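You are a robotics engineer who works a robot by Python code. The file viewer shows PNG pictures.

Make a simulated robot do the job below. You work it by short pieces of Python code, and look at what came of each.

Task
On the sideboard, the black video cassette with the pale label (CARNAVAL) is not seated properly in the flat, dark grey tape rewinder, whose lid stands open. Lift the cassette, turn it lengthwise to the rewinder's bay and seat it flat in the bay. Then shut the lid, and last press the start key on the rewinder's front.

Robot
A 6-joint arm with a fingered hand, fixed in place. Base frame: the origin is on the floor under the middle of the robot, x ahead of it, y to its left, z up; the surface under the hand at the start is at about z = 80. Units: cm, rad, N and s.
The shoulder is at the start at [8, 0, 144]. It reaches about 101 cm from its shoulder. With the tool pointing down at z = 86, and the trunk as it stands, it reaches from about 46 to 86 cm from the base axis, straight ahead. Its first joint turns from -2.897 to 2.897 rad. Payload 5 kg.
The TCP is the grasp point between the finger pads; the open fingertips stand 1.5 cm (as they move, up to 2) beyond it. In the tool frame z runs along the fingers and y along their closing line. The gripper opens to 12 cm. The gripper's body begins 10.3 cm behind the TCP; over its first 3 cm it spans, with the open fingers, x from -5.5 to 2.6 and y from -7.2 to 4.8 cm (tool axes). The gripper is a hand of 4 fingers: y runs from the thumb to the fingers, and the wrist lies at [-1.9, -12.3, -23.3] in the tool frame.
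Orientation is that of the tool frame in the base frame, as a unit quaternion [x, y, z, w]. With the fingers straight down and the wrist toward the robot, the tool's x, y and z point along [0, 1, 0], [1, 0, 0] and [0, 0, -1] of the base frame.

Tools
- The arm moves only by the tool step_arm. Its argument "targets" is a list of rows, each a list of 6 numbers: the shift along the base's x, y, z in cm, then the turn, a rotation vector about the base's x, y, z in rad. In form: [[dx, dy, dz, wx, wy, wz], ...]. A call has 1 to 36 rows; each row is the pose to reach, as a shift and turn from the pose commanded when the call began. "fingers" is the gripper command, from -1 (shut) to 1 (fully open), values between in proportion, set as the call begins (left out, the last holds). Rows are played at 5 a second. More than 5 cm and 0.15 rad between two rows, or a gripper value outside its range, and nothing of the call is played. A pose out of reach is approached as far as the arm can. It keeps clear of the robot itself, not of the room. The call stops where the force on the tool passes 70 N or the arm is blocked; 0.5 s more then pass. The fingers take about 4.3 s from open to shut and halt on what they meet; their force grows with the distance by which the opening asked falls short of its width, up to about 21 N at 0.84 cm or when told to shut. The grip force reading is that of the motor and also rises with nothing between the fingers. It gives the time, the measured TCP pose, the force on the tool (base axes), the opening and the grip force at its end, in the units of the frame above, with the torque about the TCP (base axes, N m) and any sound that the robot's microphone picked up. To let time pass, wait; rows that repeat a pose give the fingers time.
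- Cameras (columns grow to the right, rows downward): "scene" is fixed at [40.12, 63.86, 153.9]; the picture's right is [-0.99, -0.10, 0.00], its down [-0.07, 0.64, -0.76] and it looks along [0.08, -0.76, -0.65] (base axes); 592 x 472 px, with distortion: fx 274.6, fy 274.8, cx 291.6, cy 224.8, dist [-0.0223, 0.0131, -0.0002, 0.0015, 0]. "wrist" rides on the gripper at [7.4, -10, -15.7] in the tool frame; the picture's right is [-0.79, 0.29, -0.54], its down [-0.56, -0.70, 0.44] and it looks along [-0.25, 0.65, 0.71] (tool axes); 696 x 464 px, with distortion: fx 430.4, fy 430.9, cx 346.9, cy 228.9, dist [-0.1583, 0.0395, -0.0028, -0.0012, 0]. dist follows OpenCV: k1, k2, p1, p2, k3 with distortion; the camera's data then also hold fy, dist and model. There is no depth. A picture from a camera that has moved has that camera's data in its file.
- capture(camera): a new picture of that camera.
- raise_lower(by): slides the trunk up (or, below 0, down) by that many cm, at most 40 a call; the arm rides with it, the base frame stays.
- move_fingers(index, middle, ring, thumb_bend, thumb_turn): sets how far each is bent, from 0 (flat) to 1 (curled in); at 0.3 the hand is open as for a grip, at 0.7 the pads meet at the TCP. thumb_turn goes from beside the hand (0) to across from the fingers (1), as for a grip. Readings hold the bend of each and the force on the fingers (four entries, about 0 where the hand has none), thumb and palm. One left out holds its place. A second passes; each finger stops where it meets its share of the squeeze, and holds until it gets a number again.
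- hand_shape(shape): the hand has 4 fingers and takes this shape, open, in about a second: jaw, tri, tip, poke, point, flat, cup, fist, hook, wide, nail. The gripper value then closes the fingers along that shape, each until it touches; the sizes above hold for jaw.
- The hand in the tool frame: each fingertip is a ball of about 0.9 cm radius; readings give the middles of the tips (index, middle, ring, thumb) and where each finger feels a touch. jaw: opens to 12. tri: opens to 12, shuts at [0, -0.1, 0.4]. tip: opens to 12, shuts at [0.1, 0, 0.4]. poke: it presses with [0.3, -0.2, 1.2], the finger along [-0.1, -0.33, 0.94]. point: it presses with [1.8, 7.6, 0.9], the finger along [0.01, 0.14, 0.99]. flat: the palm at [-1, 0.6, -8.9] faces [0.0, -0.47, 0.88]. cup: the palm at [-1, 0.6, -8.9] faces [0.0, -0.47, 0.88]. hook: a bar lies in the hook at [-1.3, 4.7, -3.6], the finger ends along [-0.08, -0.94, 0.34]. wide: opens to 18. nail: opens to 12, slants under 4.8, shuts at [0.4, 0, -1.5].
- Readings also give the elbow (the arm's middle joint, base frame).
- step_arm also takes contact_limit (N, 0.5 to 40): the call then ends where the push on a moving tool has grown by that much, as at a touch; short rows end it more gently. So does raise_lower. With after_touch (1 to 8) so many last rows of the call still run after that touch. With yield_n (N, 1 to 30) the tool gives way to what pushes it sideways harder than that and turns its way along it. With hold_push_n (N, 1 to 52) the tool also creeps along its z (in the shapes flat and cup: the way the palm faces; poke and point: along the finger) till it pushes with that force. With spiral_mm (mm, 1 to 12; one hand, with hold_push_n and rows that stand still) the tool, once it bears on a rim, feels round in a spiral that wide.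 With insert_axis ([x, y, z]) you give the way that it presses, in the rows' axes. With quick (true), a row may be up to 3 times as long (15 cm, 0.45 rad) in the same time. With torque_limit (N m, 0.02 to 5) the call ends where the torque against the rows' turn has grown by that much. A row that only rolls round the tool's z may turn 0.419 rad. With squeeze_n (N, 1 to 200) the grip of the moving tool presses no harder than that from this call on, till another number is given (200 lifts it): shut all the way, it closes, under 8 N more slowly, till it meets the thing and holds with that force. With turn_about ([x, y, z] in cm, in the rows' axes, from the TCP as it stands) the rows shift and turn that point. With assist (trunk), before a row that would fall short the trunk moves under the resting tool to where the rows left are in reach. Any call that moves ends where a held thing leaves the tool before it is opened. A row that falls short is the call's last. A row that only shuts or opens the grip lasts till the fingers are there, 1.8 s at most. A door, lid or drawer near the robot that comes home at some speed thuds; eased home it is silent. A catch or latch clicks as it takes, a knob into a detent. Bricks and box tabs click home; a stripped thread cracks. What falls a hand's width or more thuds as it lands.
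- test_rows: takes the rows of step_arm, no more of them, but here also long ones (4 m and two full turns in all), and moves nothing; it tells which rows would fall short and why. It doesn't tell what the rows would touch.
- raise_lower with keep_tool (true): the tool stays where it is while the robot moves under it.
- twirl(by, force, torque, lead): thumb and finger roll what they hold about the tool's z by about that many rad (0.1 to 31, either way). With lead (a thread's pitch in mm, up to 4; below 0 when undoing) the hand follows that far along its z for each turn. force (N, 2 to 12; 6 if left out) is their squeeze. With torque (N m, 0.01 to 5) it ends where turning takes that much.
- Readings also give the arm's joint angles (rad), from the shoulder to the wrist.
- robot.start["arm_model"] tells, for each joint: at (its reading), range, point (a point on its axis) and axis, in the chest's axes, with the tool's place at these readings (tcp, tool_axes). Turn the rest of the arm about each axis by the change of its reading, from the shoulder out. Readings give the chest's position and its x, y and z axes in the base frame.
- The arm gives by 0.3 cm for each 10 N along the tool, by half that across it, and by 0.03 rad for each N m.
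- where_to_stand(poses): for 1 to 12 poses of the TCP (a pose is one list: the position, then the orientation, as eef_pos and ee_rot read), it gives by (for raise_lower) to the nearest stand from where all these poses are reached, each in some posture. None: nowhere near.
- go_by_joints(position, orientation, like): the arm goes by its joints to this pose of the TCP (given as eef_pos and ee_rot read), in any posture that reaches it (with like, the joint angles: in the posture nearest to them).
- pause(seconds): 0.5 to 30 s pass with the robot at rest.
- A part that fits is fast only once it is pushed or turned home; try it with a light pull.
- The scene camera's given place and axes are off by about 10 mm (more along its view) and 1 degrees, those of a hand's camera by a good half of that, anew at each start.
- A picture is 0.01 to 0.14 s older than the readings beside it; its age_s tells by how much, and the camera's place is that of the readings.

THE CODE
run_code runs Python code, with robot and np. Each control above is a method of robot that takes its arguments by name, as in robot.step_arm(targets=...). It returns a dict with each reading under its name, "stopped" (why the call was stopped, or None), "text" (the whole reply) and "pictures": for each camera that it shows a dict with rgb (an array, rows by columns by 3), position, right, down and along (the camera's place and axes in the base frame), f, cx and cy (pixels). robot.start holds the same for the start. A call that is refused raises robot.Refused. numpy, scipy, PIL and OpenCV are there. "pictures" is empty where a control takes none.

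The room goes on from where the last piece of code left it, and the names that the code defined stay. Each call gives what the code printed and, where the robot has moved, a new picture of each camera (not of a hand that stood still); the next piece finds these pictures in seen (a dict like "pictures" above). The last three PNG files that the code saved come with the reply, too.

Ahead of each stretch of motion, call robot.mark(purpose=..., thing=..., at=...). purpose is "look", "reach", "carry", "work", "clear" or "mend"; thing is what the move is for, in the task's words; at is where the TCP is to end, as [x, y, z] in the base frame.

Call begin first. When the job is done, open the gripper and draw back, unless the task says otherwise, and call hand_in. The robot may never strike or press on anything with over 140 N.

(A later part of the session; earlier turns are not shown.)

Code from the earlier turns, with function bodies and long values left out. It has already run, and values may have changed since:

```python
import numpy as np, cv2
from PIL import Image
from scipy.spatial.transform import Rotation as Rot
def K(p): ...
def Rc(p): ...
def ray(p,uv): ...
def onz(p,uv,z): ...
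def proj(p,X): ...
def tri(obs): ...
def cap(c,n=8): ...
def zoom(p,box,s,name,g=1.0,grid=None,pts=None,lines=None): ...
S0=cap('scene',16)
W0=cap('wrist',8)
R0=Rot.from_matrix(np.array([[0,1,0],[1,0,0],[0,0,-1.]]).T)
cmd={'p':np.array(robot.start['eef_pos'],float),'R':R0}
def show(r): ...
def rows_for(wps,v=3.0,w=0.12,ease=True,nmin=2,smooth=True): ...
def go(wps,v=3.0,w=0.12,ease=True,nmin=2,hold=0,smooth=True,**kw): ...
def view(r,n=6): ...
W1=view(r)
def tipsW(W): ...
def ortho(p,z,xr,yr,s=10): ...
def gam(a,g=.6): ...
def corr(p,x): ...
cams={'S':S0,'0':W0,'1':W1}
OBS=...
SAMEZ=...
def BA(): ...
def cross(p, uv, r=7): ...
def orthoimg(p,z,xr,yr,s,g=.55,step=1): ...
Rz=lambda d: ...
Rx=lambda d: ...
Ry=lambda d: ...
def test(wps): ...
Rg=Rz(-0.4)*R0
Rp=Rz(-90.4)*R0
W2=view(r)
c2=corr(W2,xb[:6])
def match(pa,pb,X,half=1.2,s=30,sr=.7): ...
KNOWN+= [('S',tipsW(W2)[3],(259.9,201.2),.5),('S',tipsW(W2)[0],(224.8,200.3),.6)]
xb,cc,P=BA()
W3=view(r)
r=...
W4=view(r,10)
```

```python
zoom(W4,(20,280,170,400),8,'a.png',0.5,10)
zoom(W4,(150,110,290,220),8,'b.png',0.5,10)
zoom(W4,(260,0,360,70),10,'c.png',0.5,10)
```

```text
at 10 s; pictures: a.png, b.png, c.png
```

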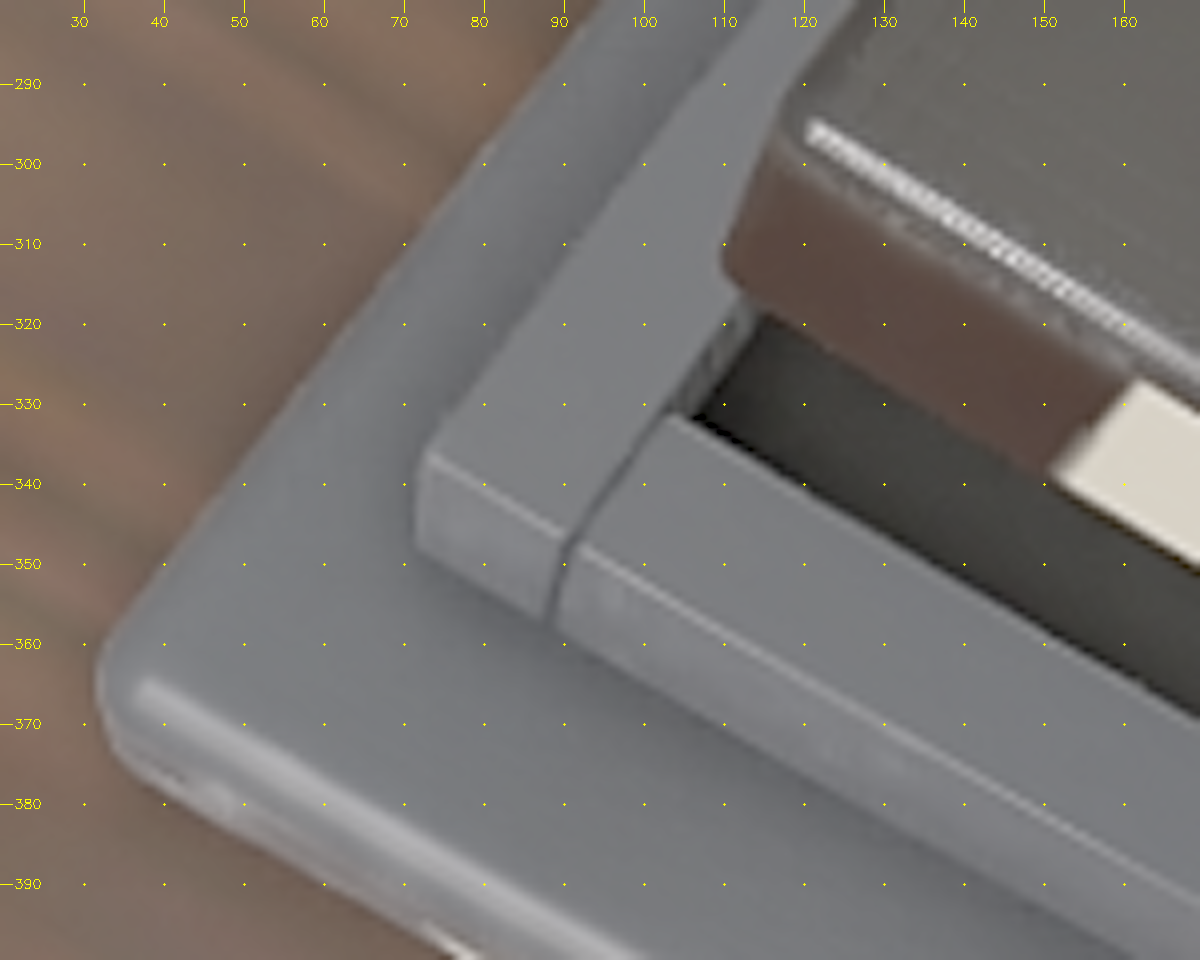

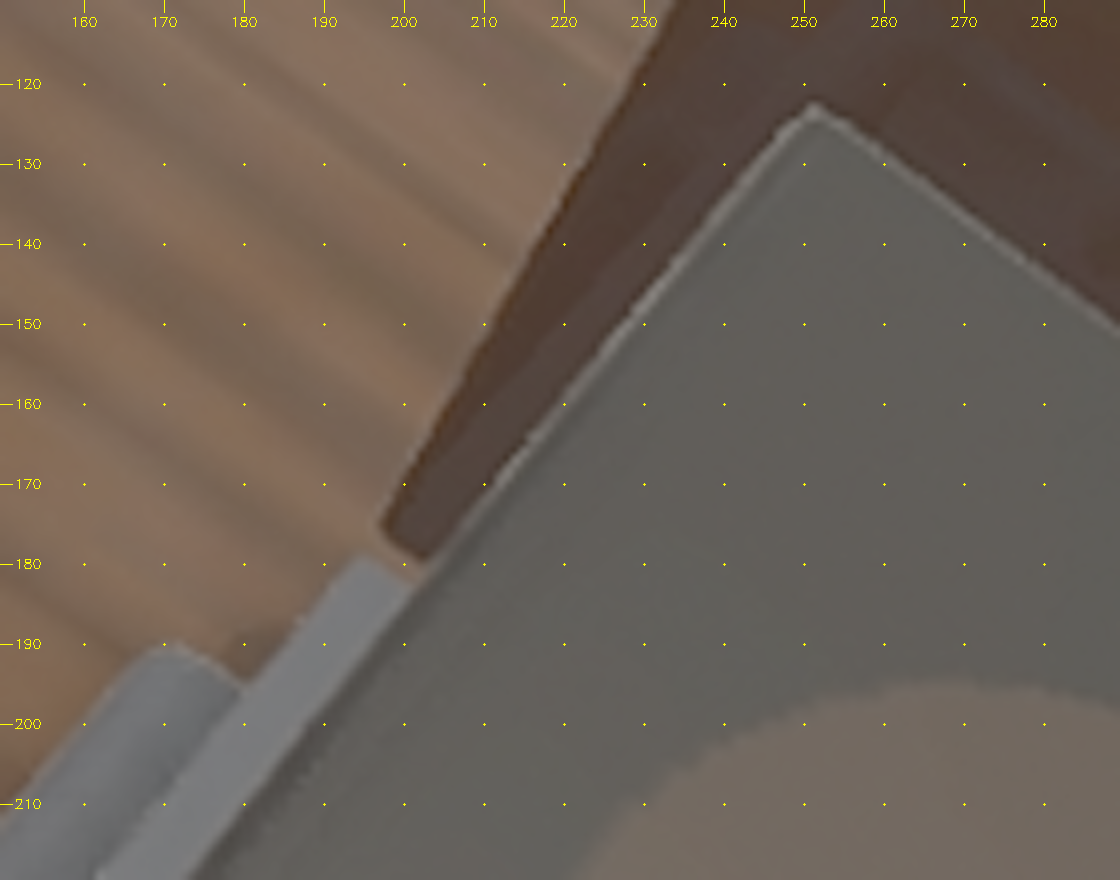

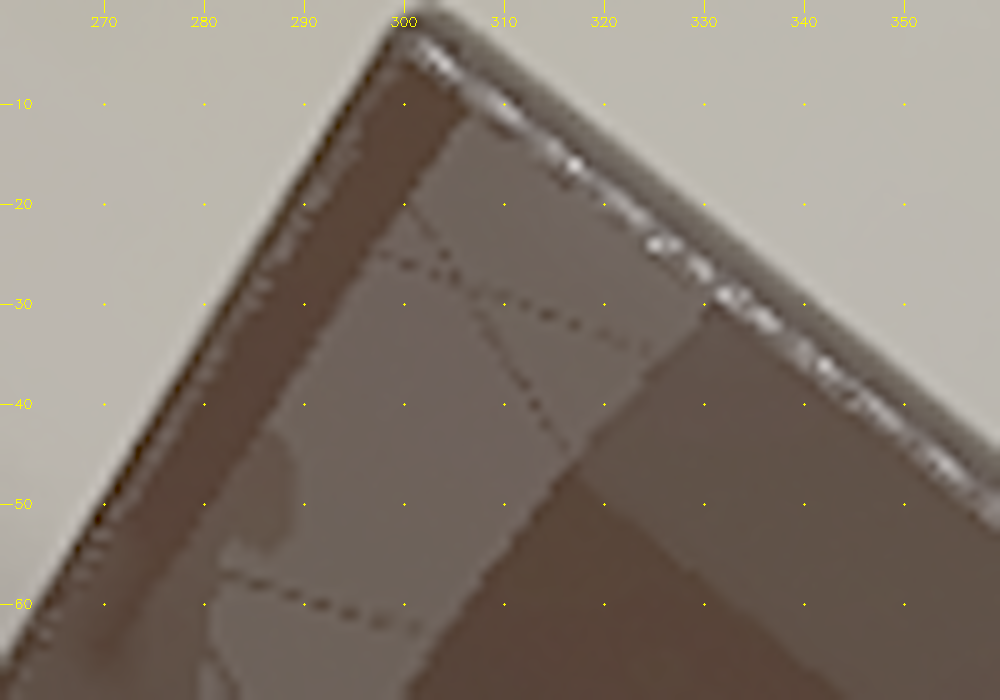

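```python
cams['4']=W4
OBS['rimFLi']['4']=(103,330.7); OBS['rimFLo']['4']=(72,336)
OBS['lidL']['4']=(301.7,-0.3); OBS['lidL']['0']=(530,427.5)
OBS['rimBLo']={'4':(194.3,178.5),'S':(224.8,192.9)}
OBS['seam']={'4':(90.8,347.3),'1':(281,268.5)}
OBS['cFL'].pop('2',None)
SAMEZ[2]+=['rimBLo','seam']
KNOWN+=[('S',tipsW(W3)[3],(256.9,209),.6)]
xb,cc,P=BA()
for n in P:
    if n[0] not in 'st' or n in('seam','s1'): print(n,P[n],[ (c,(proj(cc[c],P[n])[0]-uv).round(1).tolist()) for c,uv in OBS[n].items()])
zr=P['rimFLi'][2]
c4=cc['4']
# cassette in hand by PnP from earlier points
def cass_pose(c,uvs,zt):
    pts={n:onz(c,uv,zt) for n,uv in uvs.items()}; return pts
for zt in (97.6,97.8,98.0):
    q=cass_pose(c4,dict(cFL=(251.2,122.2),cFR=(117.5,295),lab1=(331.7,218),lab2=(273,345.3),hub=(286.5,262.5)),zt)
    print(zt,q,np.linalg.norm(q['lab1']-q['lab2']),np.linalg.norm(P['lab1']-P['lab2']))
def onx(p,uv,x):
    d=ray(p,uv); o=np.array(p['position']); return o+d*(x-o[0])/d[0]
def ony(p,uv,y):
    d=ray(p,uv); o=np.array(p['position']); return o+d*(y-o[1])/d[1]
print('lid bottom',[onz(c4,(196.7,175.3),z) for z in (85.9,86.2,86.5)])
print('spindles',onz(cc['S'],(235.8,209),83.3),onz(cc['S'],(256.5,210.6),83.3))
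print('lidR',onz(cc['S'],(274.5,163.3),P['lidL'][2]))
Image.fromarray(np.hstack([orthoimg(c4,zr,(54,82),(-38,-14),26),orthoimg(corr(W4['S'],xb[6:12]),zr,(54,82),(-38,-14),26)])).save('b.png')
Image.fromarray(np.hstack([orthoimg(c4,97.8,(54,82),(-38,-14),26),orthoimg(corr(W4['S'],xb[6:12]),97.8,(54,82),(-38,-14),26)])).save('a.png')
print(cmd, W4['tq'])
```

```text
cost 14.022904934948446 223 wrist [-0.43  0.5   0.41] [ 0.11 -0.02  0.58] scene [ 0.19 -0.46  0.32] [ 0.07 -0.87  0.96]
s1 [105.05 -13.94  80.43] [('S', [0.2, 0.1]), ('0', [0.0, -0.1]), ('1', [0.1, 0.0]), ('2', [0.0, -0.1])]
lidL [ 78.09 -35.99 101.39] [('S', [-0.2, -0.5]), ('0', [-0.2, 0.2]), ('4', [-0.0, -0.0])]
cFL [ 72.   -14.75  88.45] [('S', [-0.2, -0.1]), ('0', [-0.1, 0.2]), ('1', [0.0, -0.1])]
cFR [ 61.81 -14.69  88.45] [('S', [-0.3, -0.2]), ('1', [-0.1, 0.1])]
lab1 [ 70.11 -20.21  88.46] [('S', [0.2, 0.2]), ('1', [0.1, -0.3]), ('2', [-0.0, 0.2])]
lab2 [ 63.22 -20.2   88.44] [('S', [0.2, -0.3]), ('1', [0.0, -0.2]), ('2', [-0.1, 0.1])]
lab3 [ 70.1  -27.92  88.45] [('S', [0.2, 0.5]), ('1', [0.1, -0.0])]
hub [ 66.64 -19.3   88.45] [('S', [0.3, 0.2]), ('1', [0.0, -0.1]), ('2', [0.0, 0.0])]
rimFLo [ 78.09 -20.55  85.89] [('0', [0.0, -0.1]), ('1', [0.3, -0.2]), ('2', [-0.1, 0.0]), ('4', [0.2, 0.1])]
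rimFLi [ 76.89 -21.68  85.91] [('S', [0.1, -0.0]), ('1', [-0.1, -0.1]), ('2', [0.1, 0.1]), ('4', [-0.1, 0.1])]
baseFL [ 79.35 -18.59  82.92] [('0', [0.2, -0.1]), ('1', [-0.2, 0.1])]
rimBLo [ 78.08 -34.3   85.91] [('4', [0.1, -0.1]), ('S', [-0.2, 0.6])]
seam [ 76.91 -20.53  85.91] [('4', [-0.2, 0.2]), ('1', [0.4, 0.3])]
97.6 {'cFL': array([ 76.4 , -30.44,  97.6 ]), 'cFR': array([ 76.39, -19.93,  97.6 ]), 'lab1': array([ 70.68, -28.4 ,  97.6 ]), 'lab2': array([ 70.72, -21.33,  97.6 ]), 'hub': array([ 71.68, -24.84,  97.6 ])} 7.074487623879115 6.895140633779422
97.8 {'cFL': array([ 76.38, -30.23,  97.8 ]), 'cFR': array([ 76.38, -19.86,  97.8 ]), 'lab1': array([ 70.74, -28.22,  97.8 ]), 'lab2': array([ 70.78, -21.24,  97.8 ]), 'hub': array([ 71.73, -24.7 ,  97.8 ])} 6.9799784589246965 6.895140633779422
98.0 {'cFL': array([ 76.36, -30.03,  98.  ]), 'cFR': array([ 76.36, -19.79,  98.  ]), 'lab1': array([ 70.8 , -28.04,  98.  ]), 'lab2': array([ 70.84, -21.15,  98.  ]), 'hub': array([ 71.78, -24.57,  98.  ])} 6.885469293970282 6.895140633779422
lid bottom [array([ 78.09, -34.66,  85.9 ]), array([ 78.06, -34.44,  86.2 ]), array([ 78.03, -34.21,  86.5 ])]
spindles [ 71.48 -27.2   83.3 ] [ 62.56 -27.24  83.3 ]
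lidR [ 55.85 -35.82 101.39]
{'p': array([ 67.8, -24.8,  97.5]), 'R': Rotation.from_matrix(array([[ 1.  , -0.01,  0.  ],
                            [-0.01, -1.  , -0.  ],
                            [ 0.  ,  0.  , -1.  ]]))} [ 1. -0.  0.  0.]
at 10 s; pictures: b.png, a.png
```

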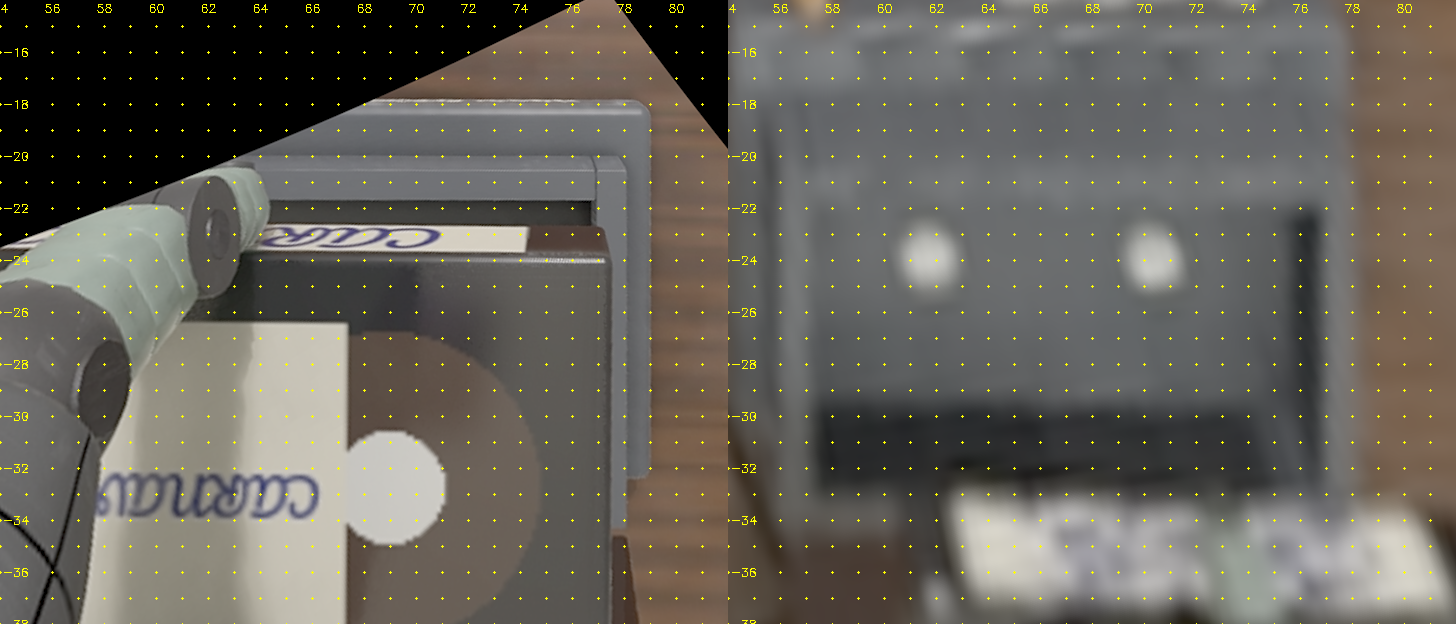

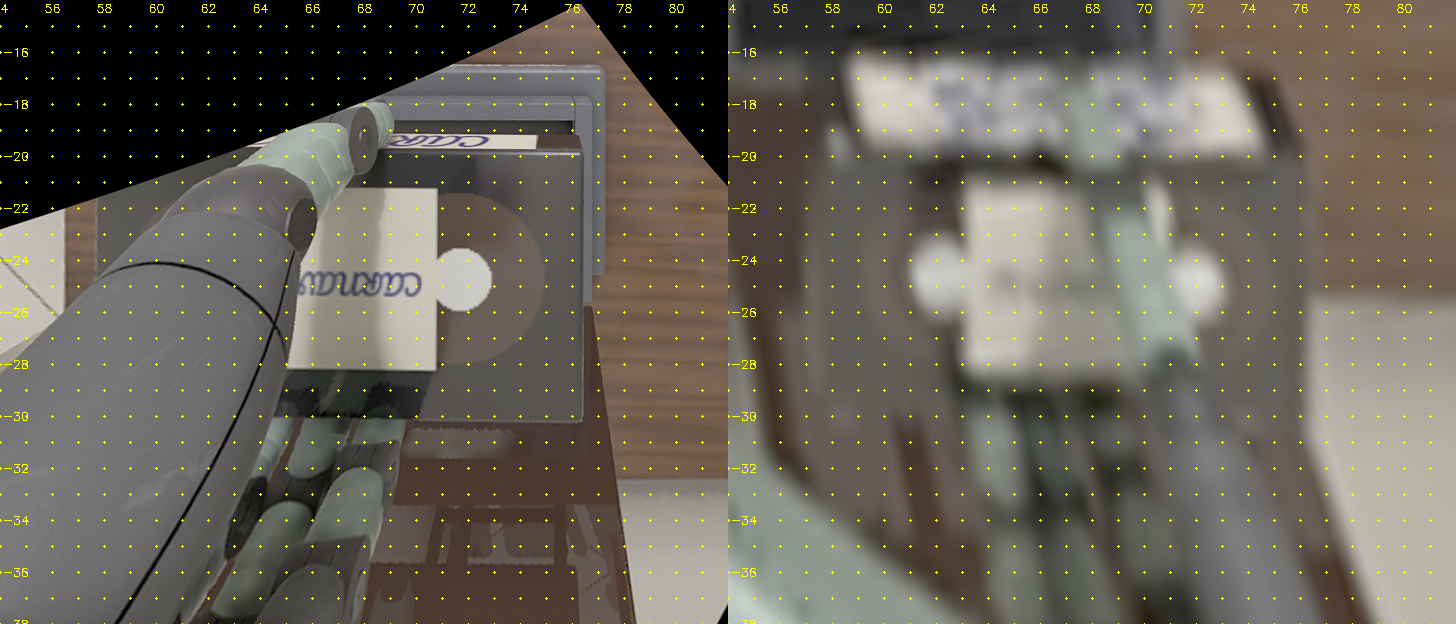

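```python
def planeimg(p,o,a,b,ar,br,s,g=.6):
    A,B=np.meshgrid(np.arange(ar[0],ar[1],1/s),np.arange(br[0],br[1],1/s))
    X=np.array(o)+A.reshape(-1,1)*np.array(a)+B.reshape(-1,1)*np.array(b)
    uv=proj(p,X).astype(np.float32)
    im=gam(cv2.remap(p['f32'],uv[:,0].reshape(A.shape),uv[:,1].reshape(A.shape),cv2.INTER_CUBIC),g)
    for i in range(int(np.ceil(ar[0])),int(ar[1])):
        cv2.putText(im,str(i),(int((i-ar[0])*s)-6,12),0,.4,(255,255,0),1)
        for j in range(int(np.ceil(br[0])),int(br[1])): cv2.circle(im,(int((i-ar[0])*s),int((j-br[0])*s)),1,(255,255,0),-1)
    for j in range(int(np.ceil(br[0])),int(br[1])): cv2.putText(im,str(j),(2,int((j-br[0])*s)+4),0,.4,(255,255,0),1)
    return im
ims=[]
for W in (W0,W1,W3):
    Rt=Rot.from_quat(W['tq']).as_matrix()
    ims.append(planeimg(corr(W['S'],xb[6:12]),W['tp']+Rt[:,0]*-0.6,Rt[:,1],Rt[:,2],(0,12),(-13,3),40))
Image.fromarray(np.hstack(ims)).save('a.png')
```

```text
at 10 s; pictures: a.png
```

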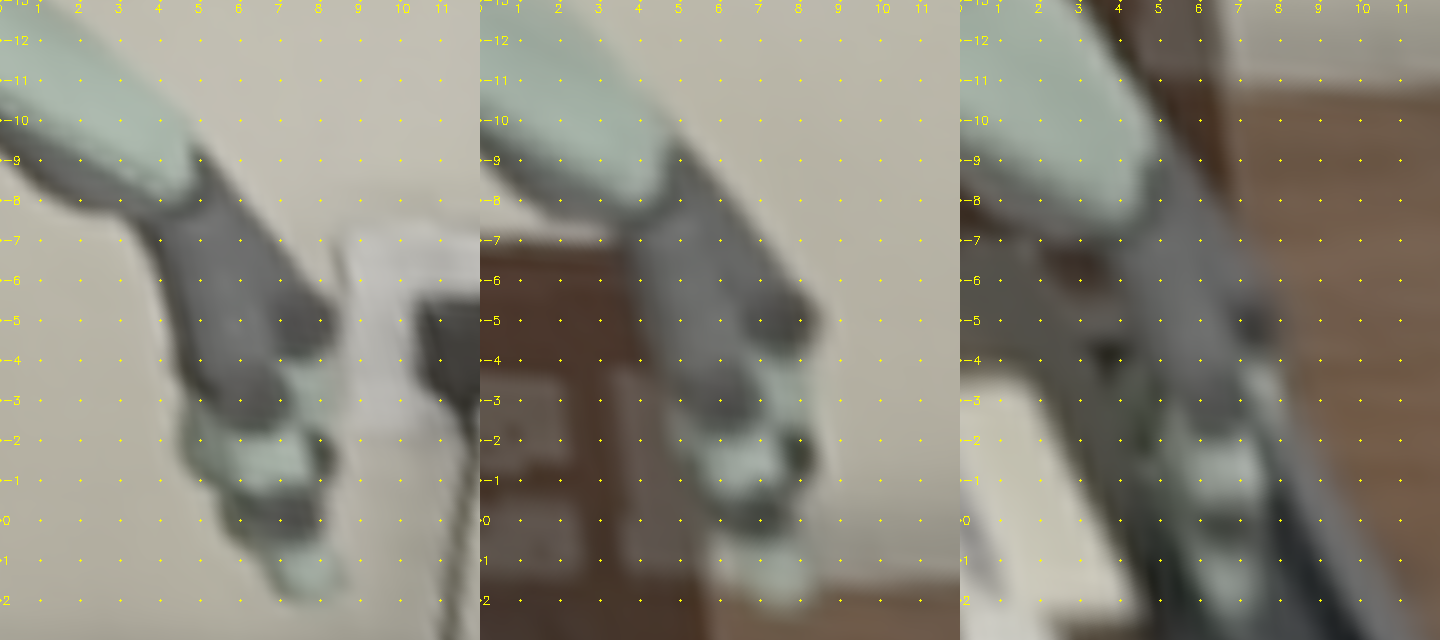

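```python
Rs=Rx(-8)*Rz(-90.2)*R0
print(Rs.as_matrix())
r=go([([67.75,-26.4,93.5],Rx(-6)*Rz(-90.3)*R0),([67.75,-26.85,89.6],Rs)],v=1.5,w=0.06)
show(r); W5=view(r,8)
c5=corr(W5,xb[:6])
# cassette corners in tool frame
R4=Rot.from_quat(W4['tq'])
top=np.array([[76.42,-19.78,97.9],[76.37,-30.13,97.9],[57.67,-30.02,97.9],[57.72,-19.68,97.9]])
CT=R4.inv().apply(np.vstack([top,top-[0,0,2.5]])-W4['tp'])
def cassW(W): return W['tp']+Rot.from_quat(W['tq']).apply(CT)
C=cassW(W5); print(C)
bay=np.array([[76.9,-21.68,85.9],[76.9,-33.13,85.9],[57.1,-33.1,85.9],[57.1,-21.65,85.9],[76.9,-21.68,85.9]])
zoom(c5,(0,0,696,464),2,'a.png',0.55,40,lines=[(bay,(0,255,0)),(C[[0,1,2,3,0,4,7]],(255,0,0))])
```

```text
[[ 1.   -0.    0.  ]
 [-0.   -0.99 -0.14]
 [ 0.    0.14 -0.99]]
stopped None
time_s 12.2
eef_pos [67.65, -26.89, 89.51]
ee_rot [0.998, -0.002, -0.001, 0.07]
force [0.0, 2.4, -1.6]
ft_torque [-0.05, -0.02, 0.02]
finger_gap 9.77
gripper_force 9.6
bend [0.37, 0.37, 0.37, 0.38, 0.98]
finger forces [4.9, 6.2, 1.0, 0.1, 10.2, 0.0]
fingertips [[0.78, 5.8, 0.48], [-1.39, 5.79, 0.56], [-3.63, 5.9, -0.03], [0.02, -5.9, 0.28]]
joint angles [0.195, 0.553, 0.0, 1.114, -0.773, -1.504, 1.367]
elbow [32.4, -4.71, 111.28]
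touch [[0.79, 5.15, 0.33], [-1.4, 5.08, 0.51], [-3.53, 5.07, -0.01], [0.08, -5.16, 0.04]]
joints allow a turn about the tool's z of [0.698, -2.793]
[[ 76.33 -21.68  89.23]
 [ 76.3  -31.93  90.68]
 [ 57.6  -31.85  90.75]
 [ 57.63 -21.61  89.3 ]
 [ 76.32 -22.03  86.76]
 [ 76.29 -32.28  88.2 ]
 [ 57.59 -32.2   88.27]
 [ 57.62 -21.96  86.83]]
at 12 s; pictures: scene, wrist, a.png
```

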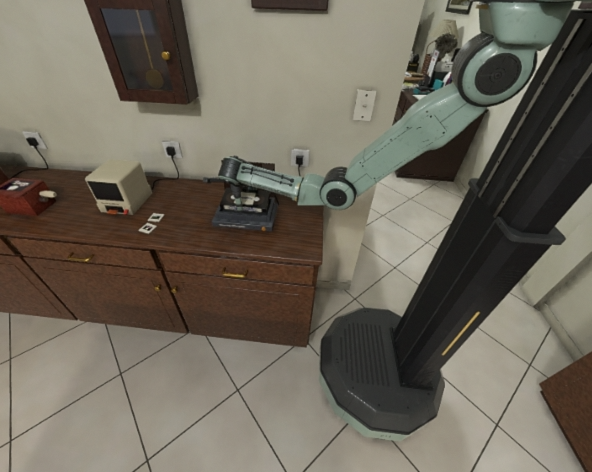

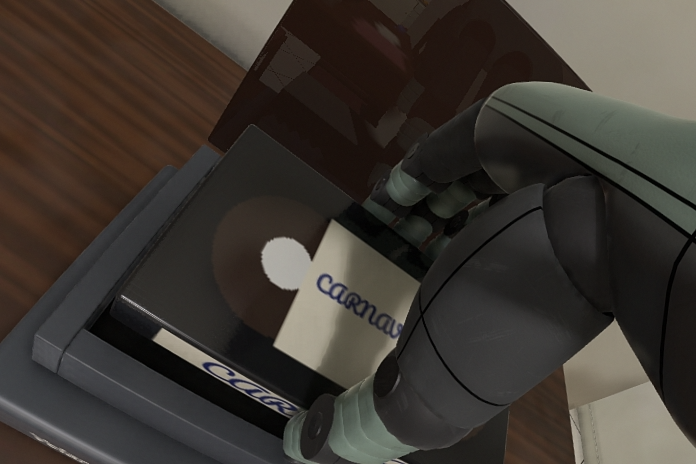

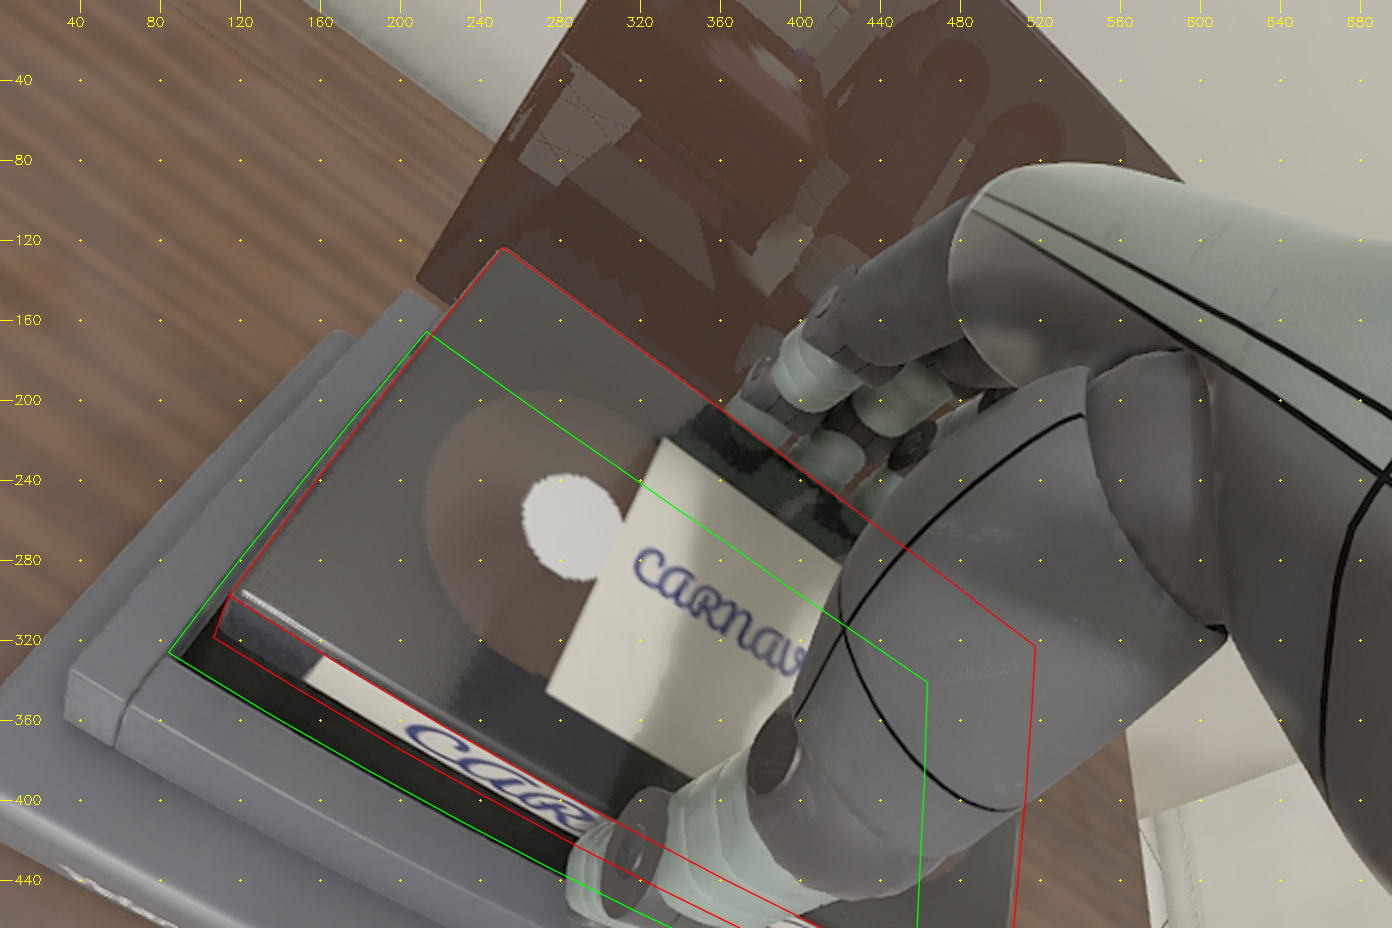

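```python
Rs=Rx(-11)*Rz(-90.1)*R0
r=go([([67.8,-26.66,89.0],Rs),([67.8,-26.66,88.05],Rs)],v=0.3,w=0.03,ease=False,contact_limit=3)
show(r); W6=view(r,8)
c6=corr(W6,xb[:6]); C=cassW(W6); print(C, tipsW(W6))
zoom(c6,(0,0,696,464),2,'a.png',0.55,40,lines=[(bay,(0,255,0)),(C[[0,1,2,3,0,4,7]],(255,0,0))])
zoom(W6['S'],(200,152,290,240),10,'b.png',0.55,10)
```

```text
!! time_s: 14.0
eef_pos: [67.9, -26.64, 88.37]
ee_rot: [0.996, -0.002, 0.002, 0.095]
force: [0.9, 0.5, -1.6]
ft_torque: [-0.01, -0.07, -0.02]
finger_gap: 9.77
gripper_force: 10.2
shape: jaw
bend: [0.37, 0.37, 0.37, 0.38, 0.99]
finger forces: [4.8, 3.3, 1.4, 0.0, 10.0, 0.0]
fingertips: [[0.69, 5.75, 0.52], [-1.41, 5.99, 0.36], [-3.52, 5.91, -0.02], [0.02, -5.9, 0.28]]
touch: [[0.71, 5.14, 0.2], [-1.41, 5.02, 0.42], [-3.51, 5.25, -0.03], [-0.03, -5.17, 0.08]]
joint angles: [0.175, 0.552, 0.0, 1.059, -0.826, -1.47, 1.429]
elbow: [32.12, -4.26, 111.34]
joints allow a turn about the tool's z of: [0.52
stopped stopped in row 6: the force on the tool changed by as much as was asked; the commanded pose now lies on the row's line, as far along as the tool got
time_s 14.0
eef_pos [67.9, -26.64, 88.37]
ee_rot [0.996, -0.002, 0.002, 0.095]
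force [0.9, 0.5, -1.6]
ft_torque [-0.01, -0.07, -0.02]
finger_gap 9.77
gripper_force 10.2
bend [0.37, 0.37, 0.37, 0.38, 0.99]
finger forces [4.8, 3.3, 1.4, 0.0, 10.0, 0.0]
fingertips [[0.69, 5.75, 0.52], [-1.41, 5.99, 0.36], [-3.52, 5.91, -0.02], [0.02, -5.9, 0.28]]
joint angles [0.175, 0.552, 0.0, 1.059, -0.826, -1.47, 1.429]
elbow [32.12, -4.26, 111.34]
touch [[0.71, 5.14, 0.2], [-1.41, 5.02, 0.42], [-3.51, 5.25, -0.03], [-0.03, -5.17, 0.08]]
joints allow a turn about the tool's z of [0.524, -2.967]
stopped in row 6 the force on the tool changed by as much as was asked; the commanded pose now lies on the row's line, as far along as the tool got
[[ 76.58 -21.44  87.88]
 [ 76.55 -31.61  89.84]
 [ 57.85 -31.54  89.8 ]
 [ 57.88 -21.38  87.84]
 [ 76.58 -21.92  85.43]
 [ 76.55 -32.08  87.38]
 [ 57.85 -32.01  87.34]
 [ 57.88 -21.85  85.39]] [[ 68.57 -32.39  88.95]
 [ 66.47 -32.58  89.14]
 [ 64.35 -32.43  89.49]
 [ 67.95 -20.9   86.98]]
at 14 s; pictures: scene, wrist, a.png, b.png
```

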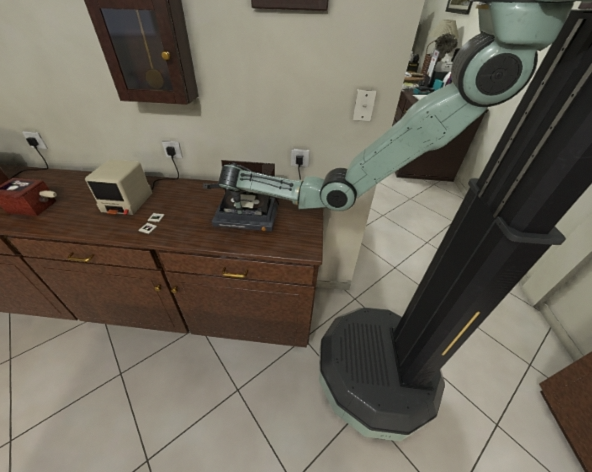

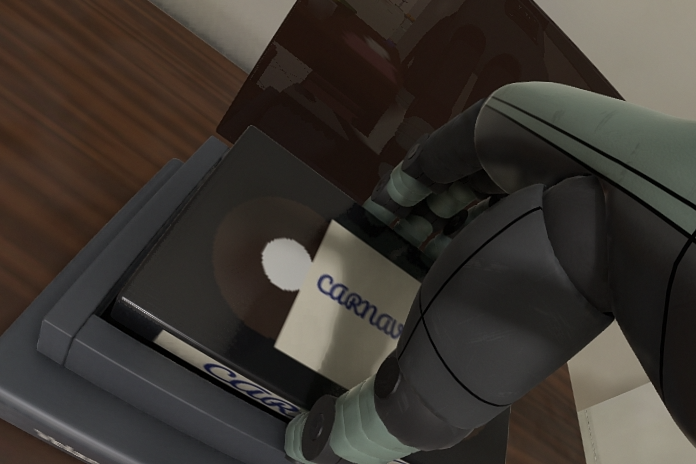

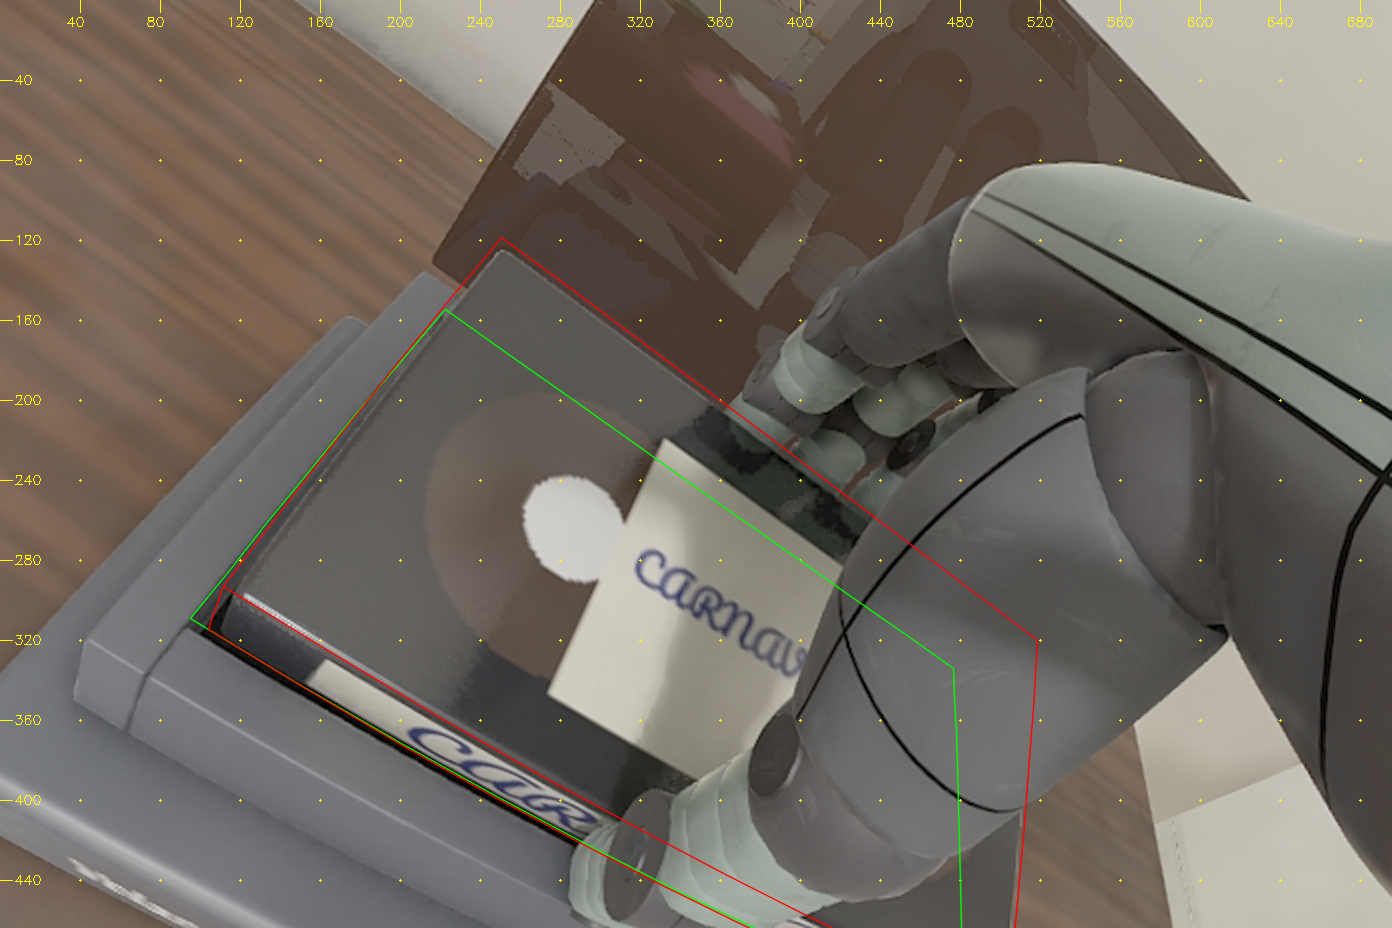

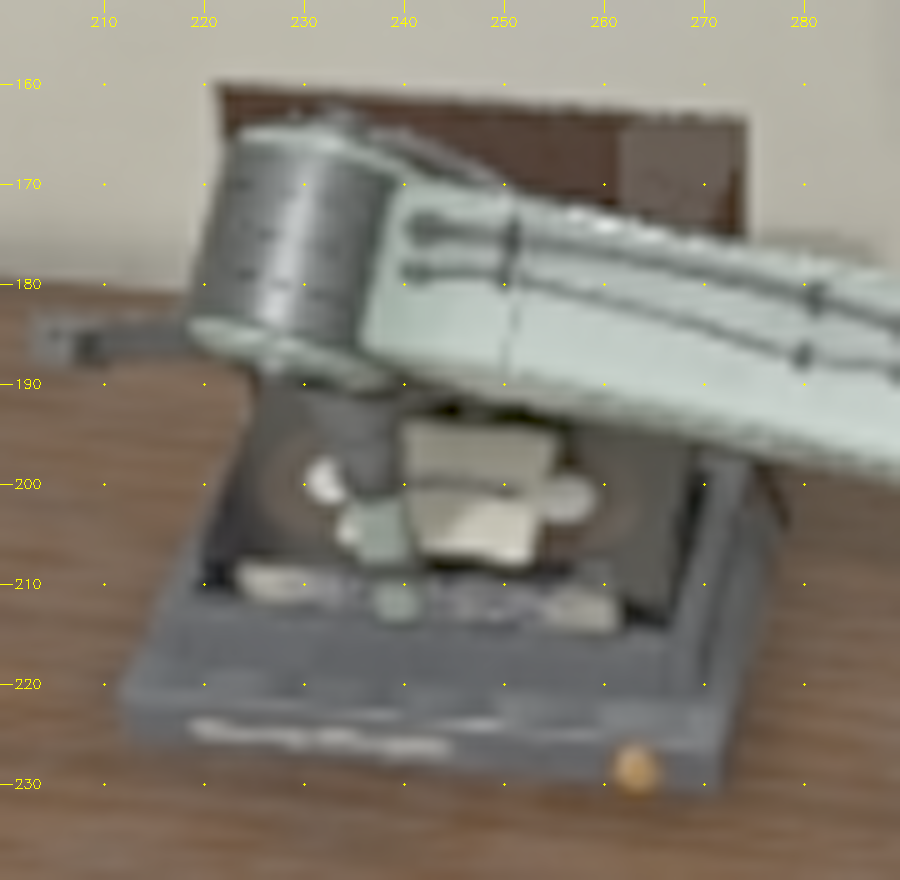

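```python
robot.mark(purpose='clear',thing='black video cassette (CARNAVAL)',at=[67.9,-26.6,88.4])
r=robot.move_fingers(thumb_bend=0.32)
show(r); W7=view(r,8)
c7=corr(W7,xb[:6])
zoom(c7,(0,0,696,464),2,'a.png',0.55,40,lines=[(bay,(0,255,0))])
zoom(W7['S'],(200,152,290,240),10,'b.png',0.55,10)
```

```text
stopped None
time_s 15.2
eef_pos [67.71, -26.71, 88.33]
ee_rot [0.995, -0.002, 0.002, 0.095]
force [-0.1, -0.1, -0.3]
ft_torque [0.04, 0.02, 0.01]
finger_gap 11.44
gripper_force 0.0
bend [0.38, 0.37, 0.37, 0.33, 0.99]
finger forces [0.0, 0.0, 0.1, 0.0, 0.1, 0.1]
fingertips [[0.72, 5.72, 0.49], [-1.41, 5.99, 0.36], [-3.52, 5.91, -0.02], [-0.36, -7.12, 0.15]]
joint angles [0.175, 0.55, 0.0, 1.059, -0.826, -1.468, 1.429]
elbow [32.1, -4.38, 111.38]
mean force [0.21, 0.07, -0.67]
at 15 s; pictures: scene, wrist, a.png, b.png
```

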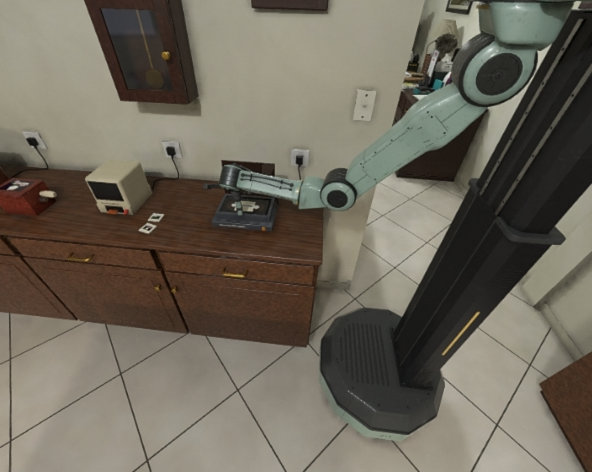

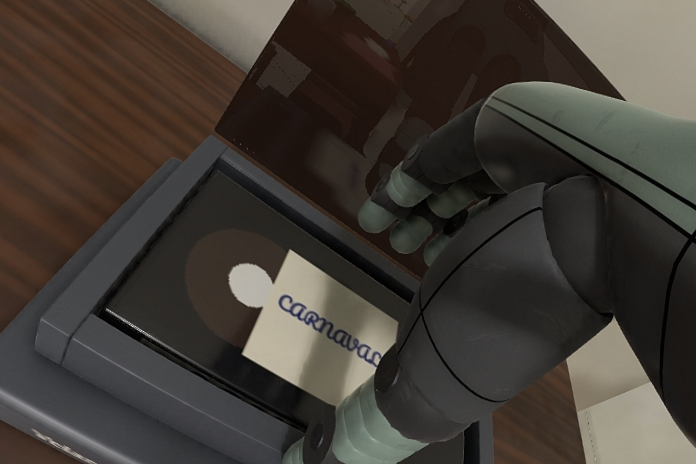

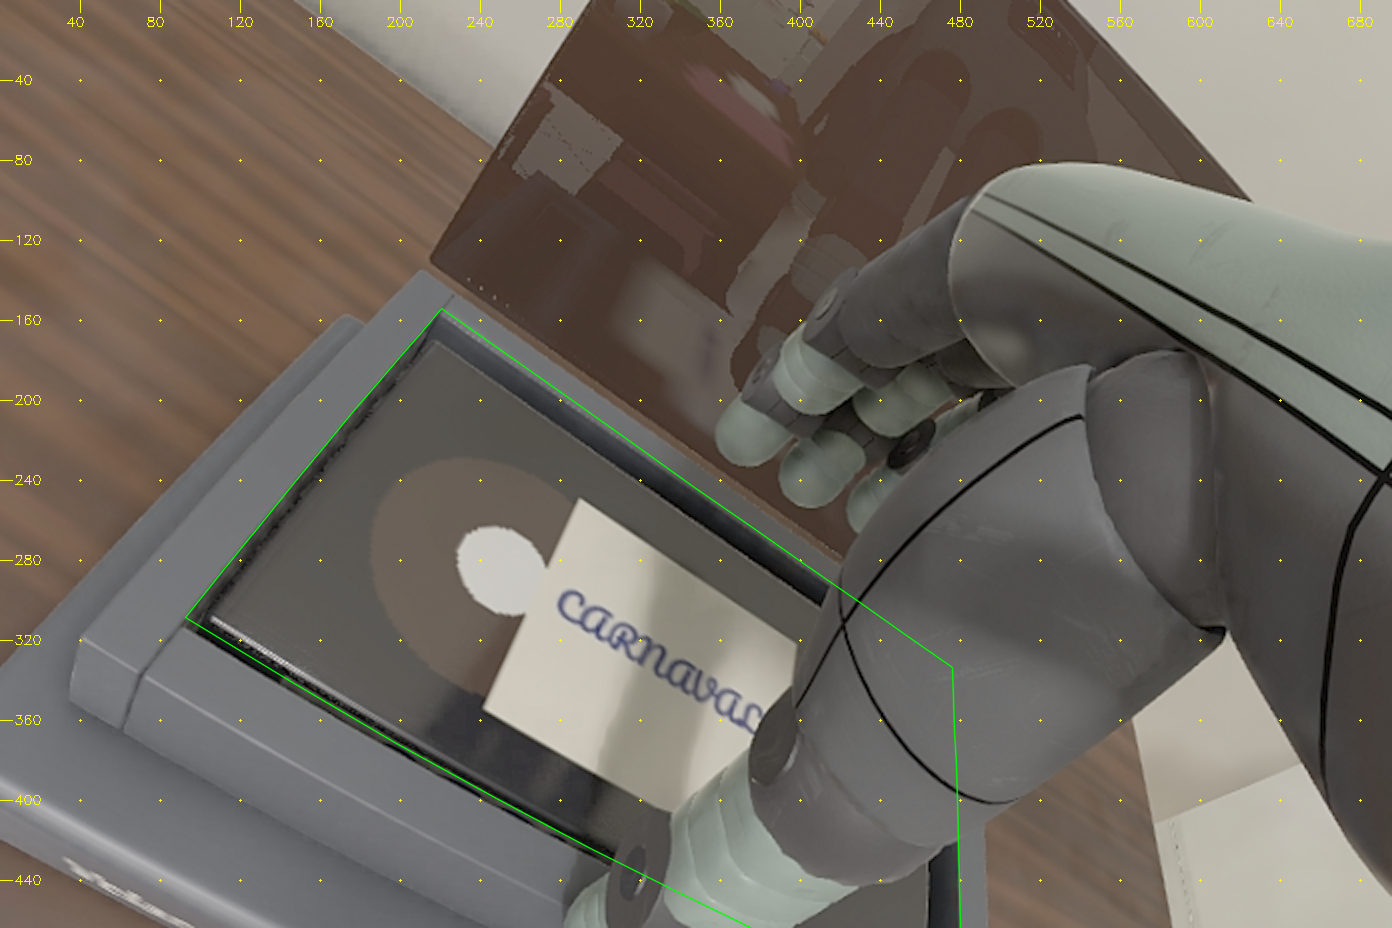

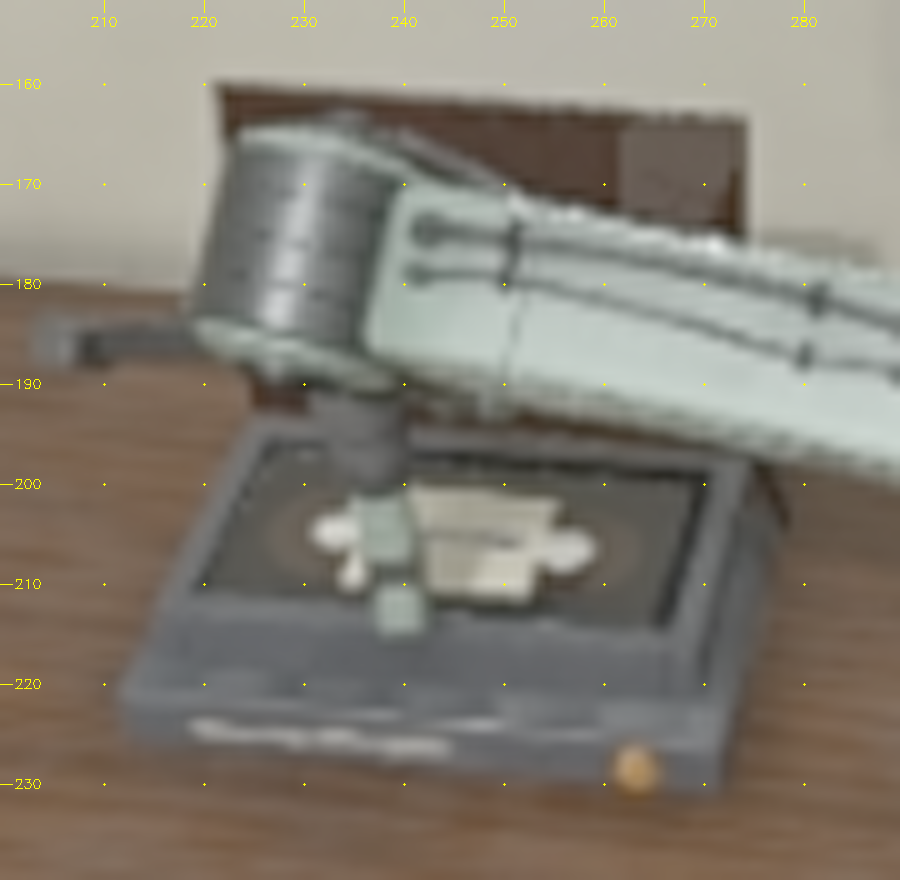

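```python
cmd['p']=np.array([67.8,-26.66,88.4]); cmd['R']=Rs
for z in (85.3,85.6,85.9):
    q=[onz(c7,uv,z) for uv in [(289.5,248.7),(241,354.3),(399,322)]]
    print(z,q,np.linalg.norm(q[0]-q[1]),np.linalg.norm(q[0]-q[2]),np.degrees(np.arccos(np.dot(q[1]-q[0],q[2]-q[0])/np.linalg.norm(q[0]-q[1])/np.linalg.norm(q[0]-q[2]))))
print('ref',np.linalg.norm(P['lab1']-P['lab2']),np.linalg.norm(P['lab1']-P['lab3']))
print('rim',[onz(c7,uv,85.9) for uv in [(92,313.5),(40.5,318.5),(211,134.5),(219,154.5)]])
print('lid bottom',[onz(c7,(214.5,130.3),z) for z in (85.9,86.15,86.4)])
a=S0['f32'][214:236,205:280].mean(2); b=W7['S']['f32'][214:236,205:280].mean(2)
Image.fromarray(np.vstack([cv2.resize(gam(x),None,fx=12,fy=12,interpolation=cv2.INTER_CUBIC) for x in (a,b)])).save('a.png')
H=np.array([-34.7,86.15])
def lidpose(phi,th=None,a=13.2,off=1.05,ft=(1.8,0.6),x=67.8):
    if th is None: th=np.interp(phi,[0,94],[48,11])
    f=np.radians(phi); u=np.array([np.cos(f),np.sin(f)]); n=np.array([-np.sin(f),np.cos(f)])
    c=H+a*u+off*n; R=Rx(-th)*Rz(-90)*R0
    return np.r_[x,c]-R.apply([0,ft[0],ft[1]]),R
for ph in (94,70,45,20,0): print(ph,lidpose(ph)[0])
test([([67.8,-27,100],Rs),([67.8,-35.3,103.5],Rs)]+[lidpose(p) for p in (94,70,45,20,0)]+[([59,-19,87],Rx(-45)*Rz(-90)*R0),([59,-22,87],Rx(-45)*Rz(-90)*R0)])
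```

```text
85.3 [array([ 71.  , -30.62,  85.3 ]), array([ 71.09, -23.6 ,  85.3 ]), array([ 63.17, -30.59,  85.3 ])] 7.02159293923226 7.823574349792691 90.57891912099953
85.6 [array([ 71.07, -30.3 ,  85.6 ]), array([ 71.17, -23.41,  85.6 ]), array([ 63.4 , -30.27,  85.6 ])] 6.888002971644885 7.6747262105098635 90.57891912099954
85.9 [array([ 71.15, -29.98,  85.9 ]), array([ 71.24, -23.23,  85.9 ]), array([ 63.62, -29.95,  85.9 ])] 6.754413004057509 7.525878071227028 90.57891912099953
ref 6.895140633779422 7.707096712262895
rim [array([ 76.79, -21.5 ,  85.9 ]), array([ 78.02, -20.37,  85.9 ]), array([ 77.98, -34.05,  85.9 ]), array([ 76.92, -33.  ,  85.9 ])]
lid bottom [array([ 78.01, -34.57,  85.9 ]), array([ 77.96, -34.23,  86.15]), array([ 77.91, -33.89,  86.4 ])]
94 [ 67.8  -34.79  99.49]
70 [ 67.8  -29.28  98.85]
45 [ 67.8  -24.25  95.84]
20 [ 67.8  -20.89  90.95]
0 [ 67.8  -19.85  86.26]
would fall short: row 7 (row 7: the arm is stretched; short by 2.1 cm and 0.052 rad; another posture of the arm reaches the last pose; with assist the robot looks for a place from which the rows are in reach)
fingertips at the last pose, as now bent (base frame): [[59.7, -26.4, 90.6], [57.6, -26.5, 90.9], [55.5, -26.2, 91.1], [58.7, -17.1, 81.9]]
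at 15 s; pictures: scene, wrist, a.png
```

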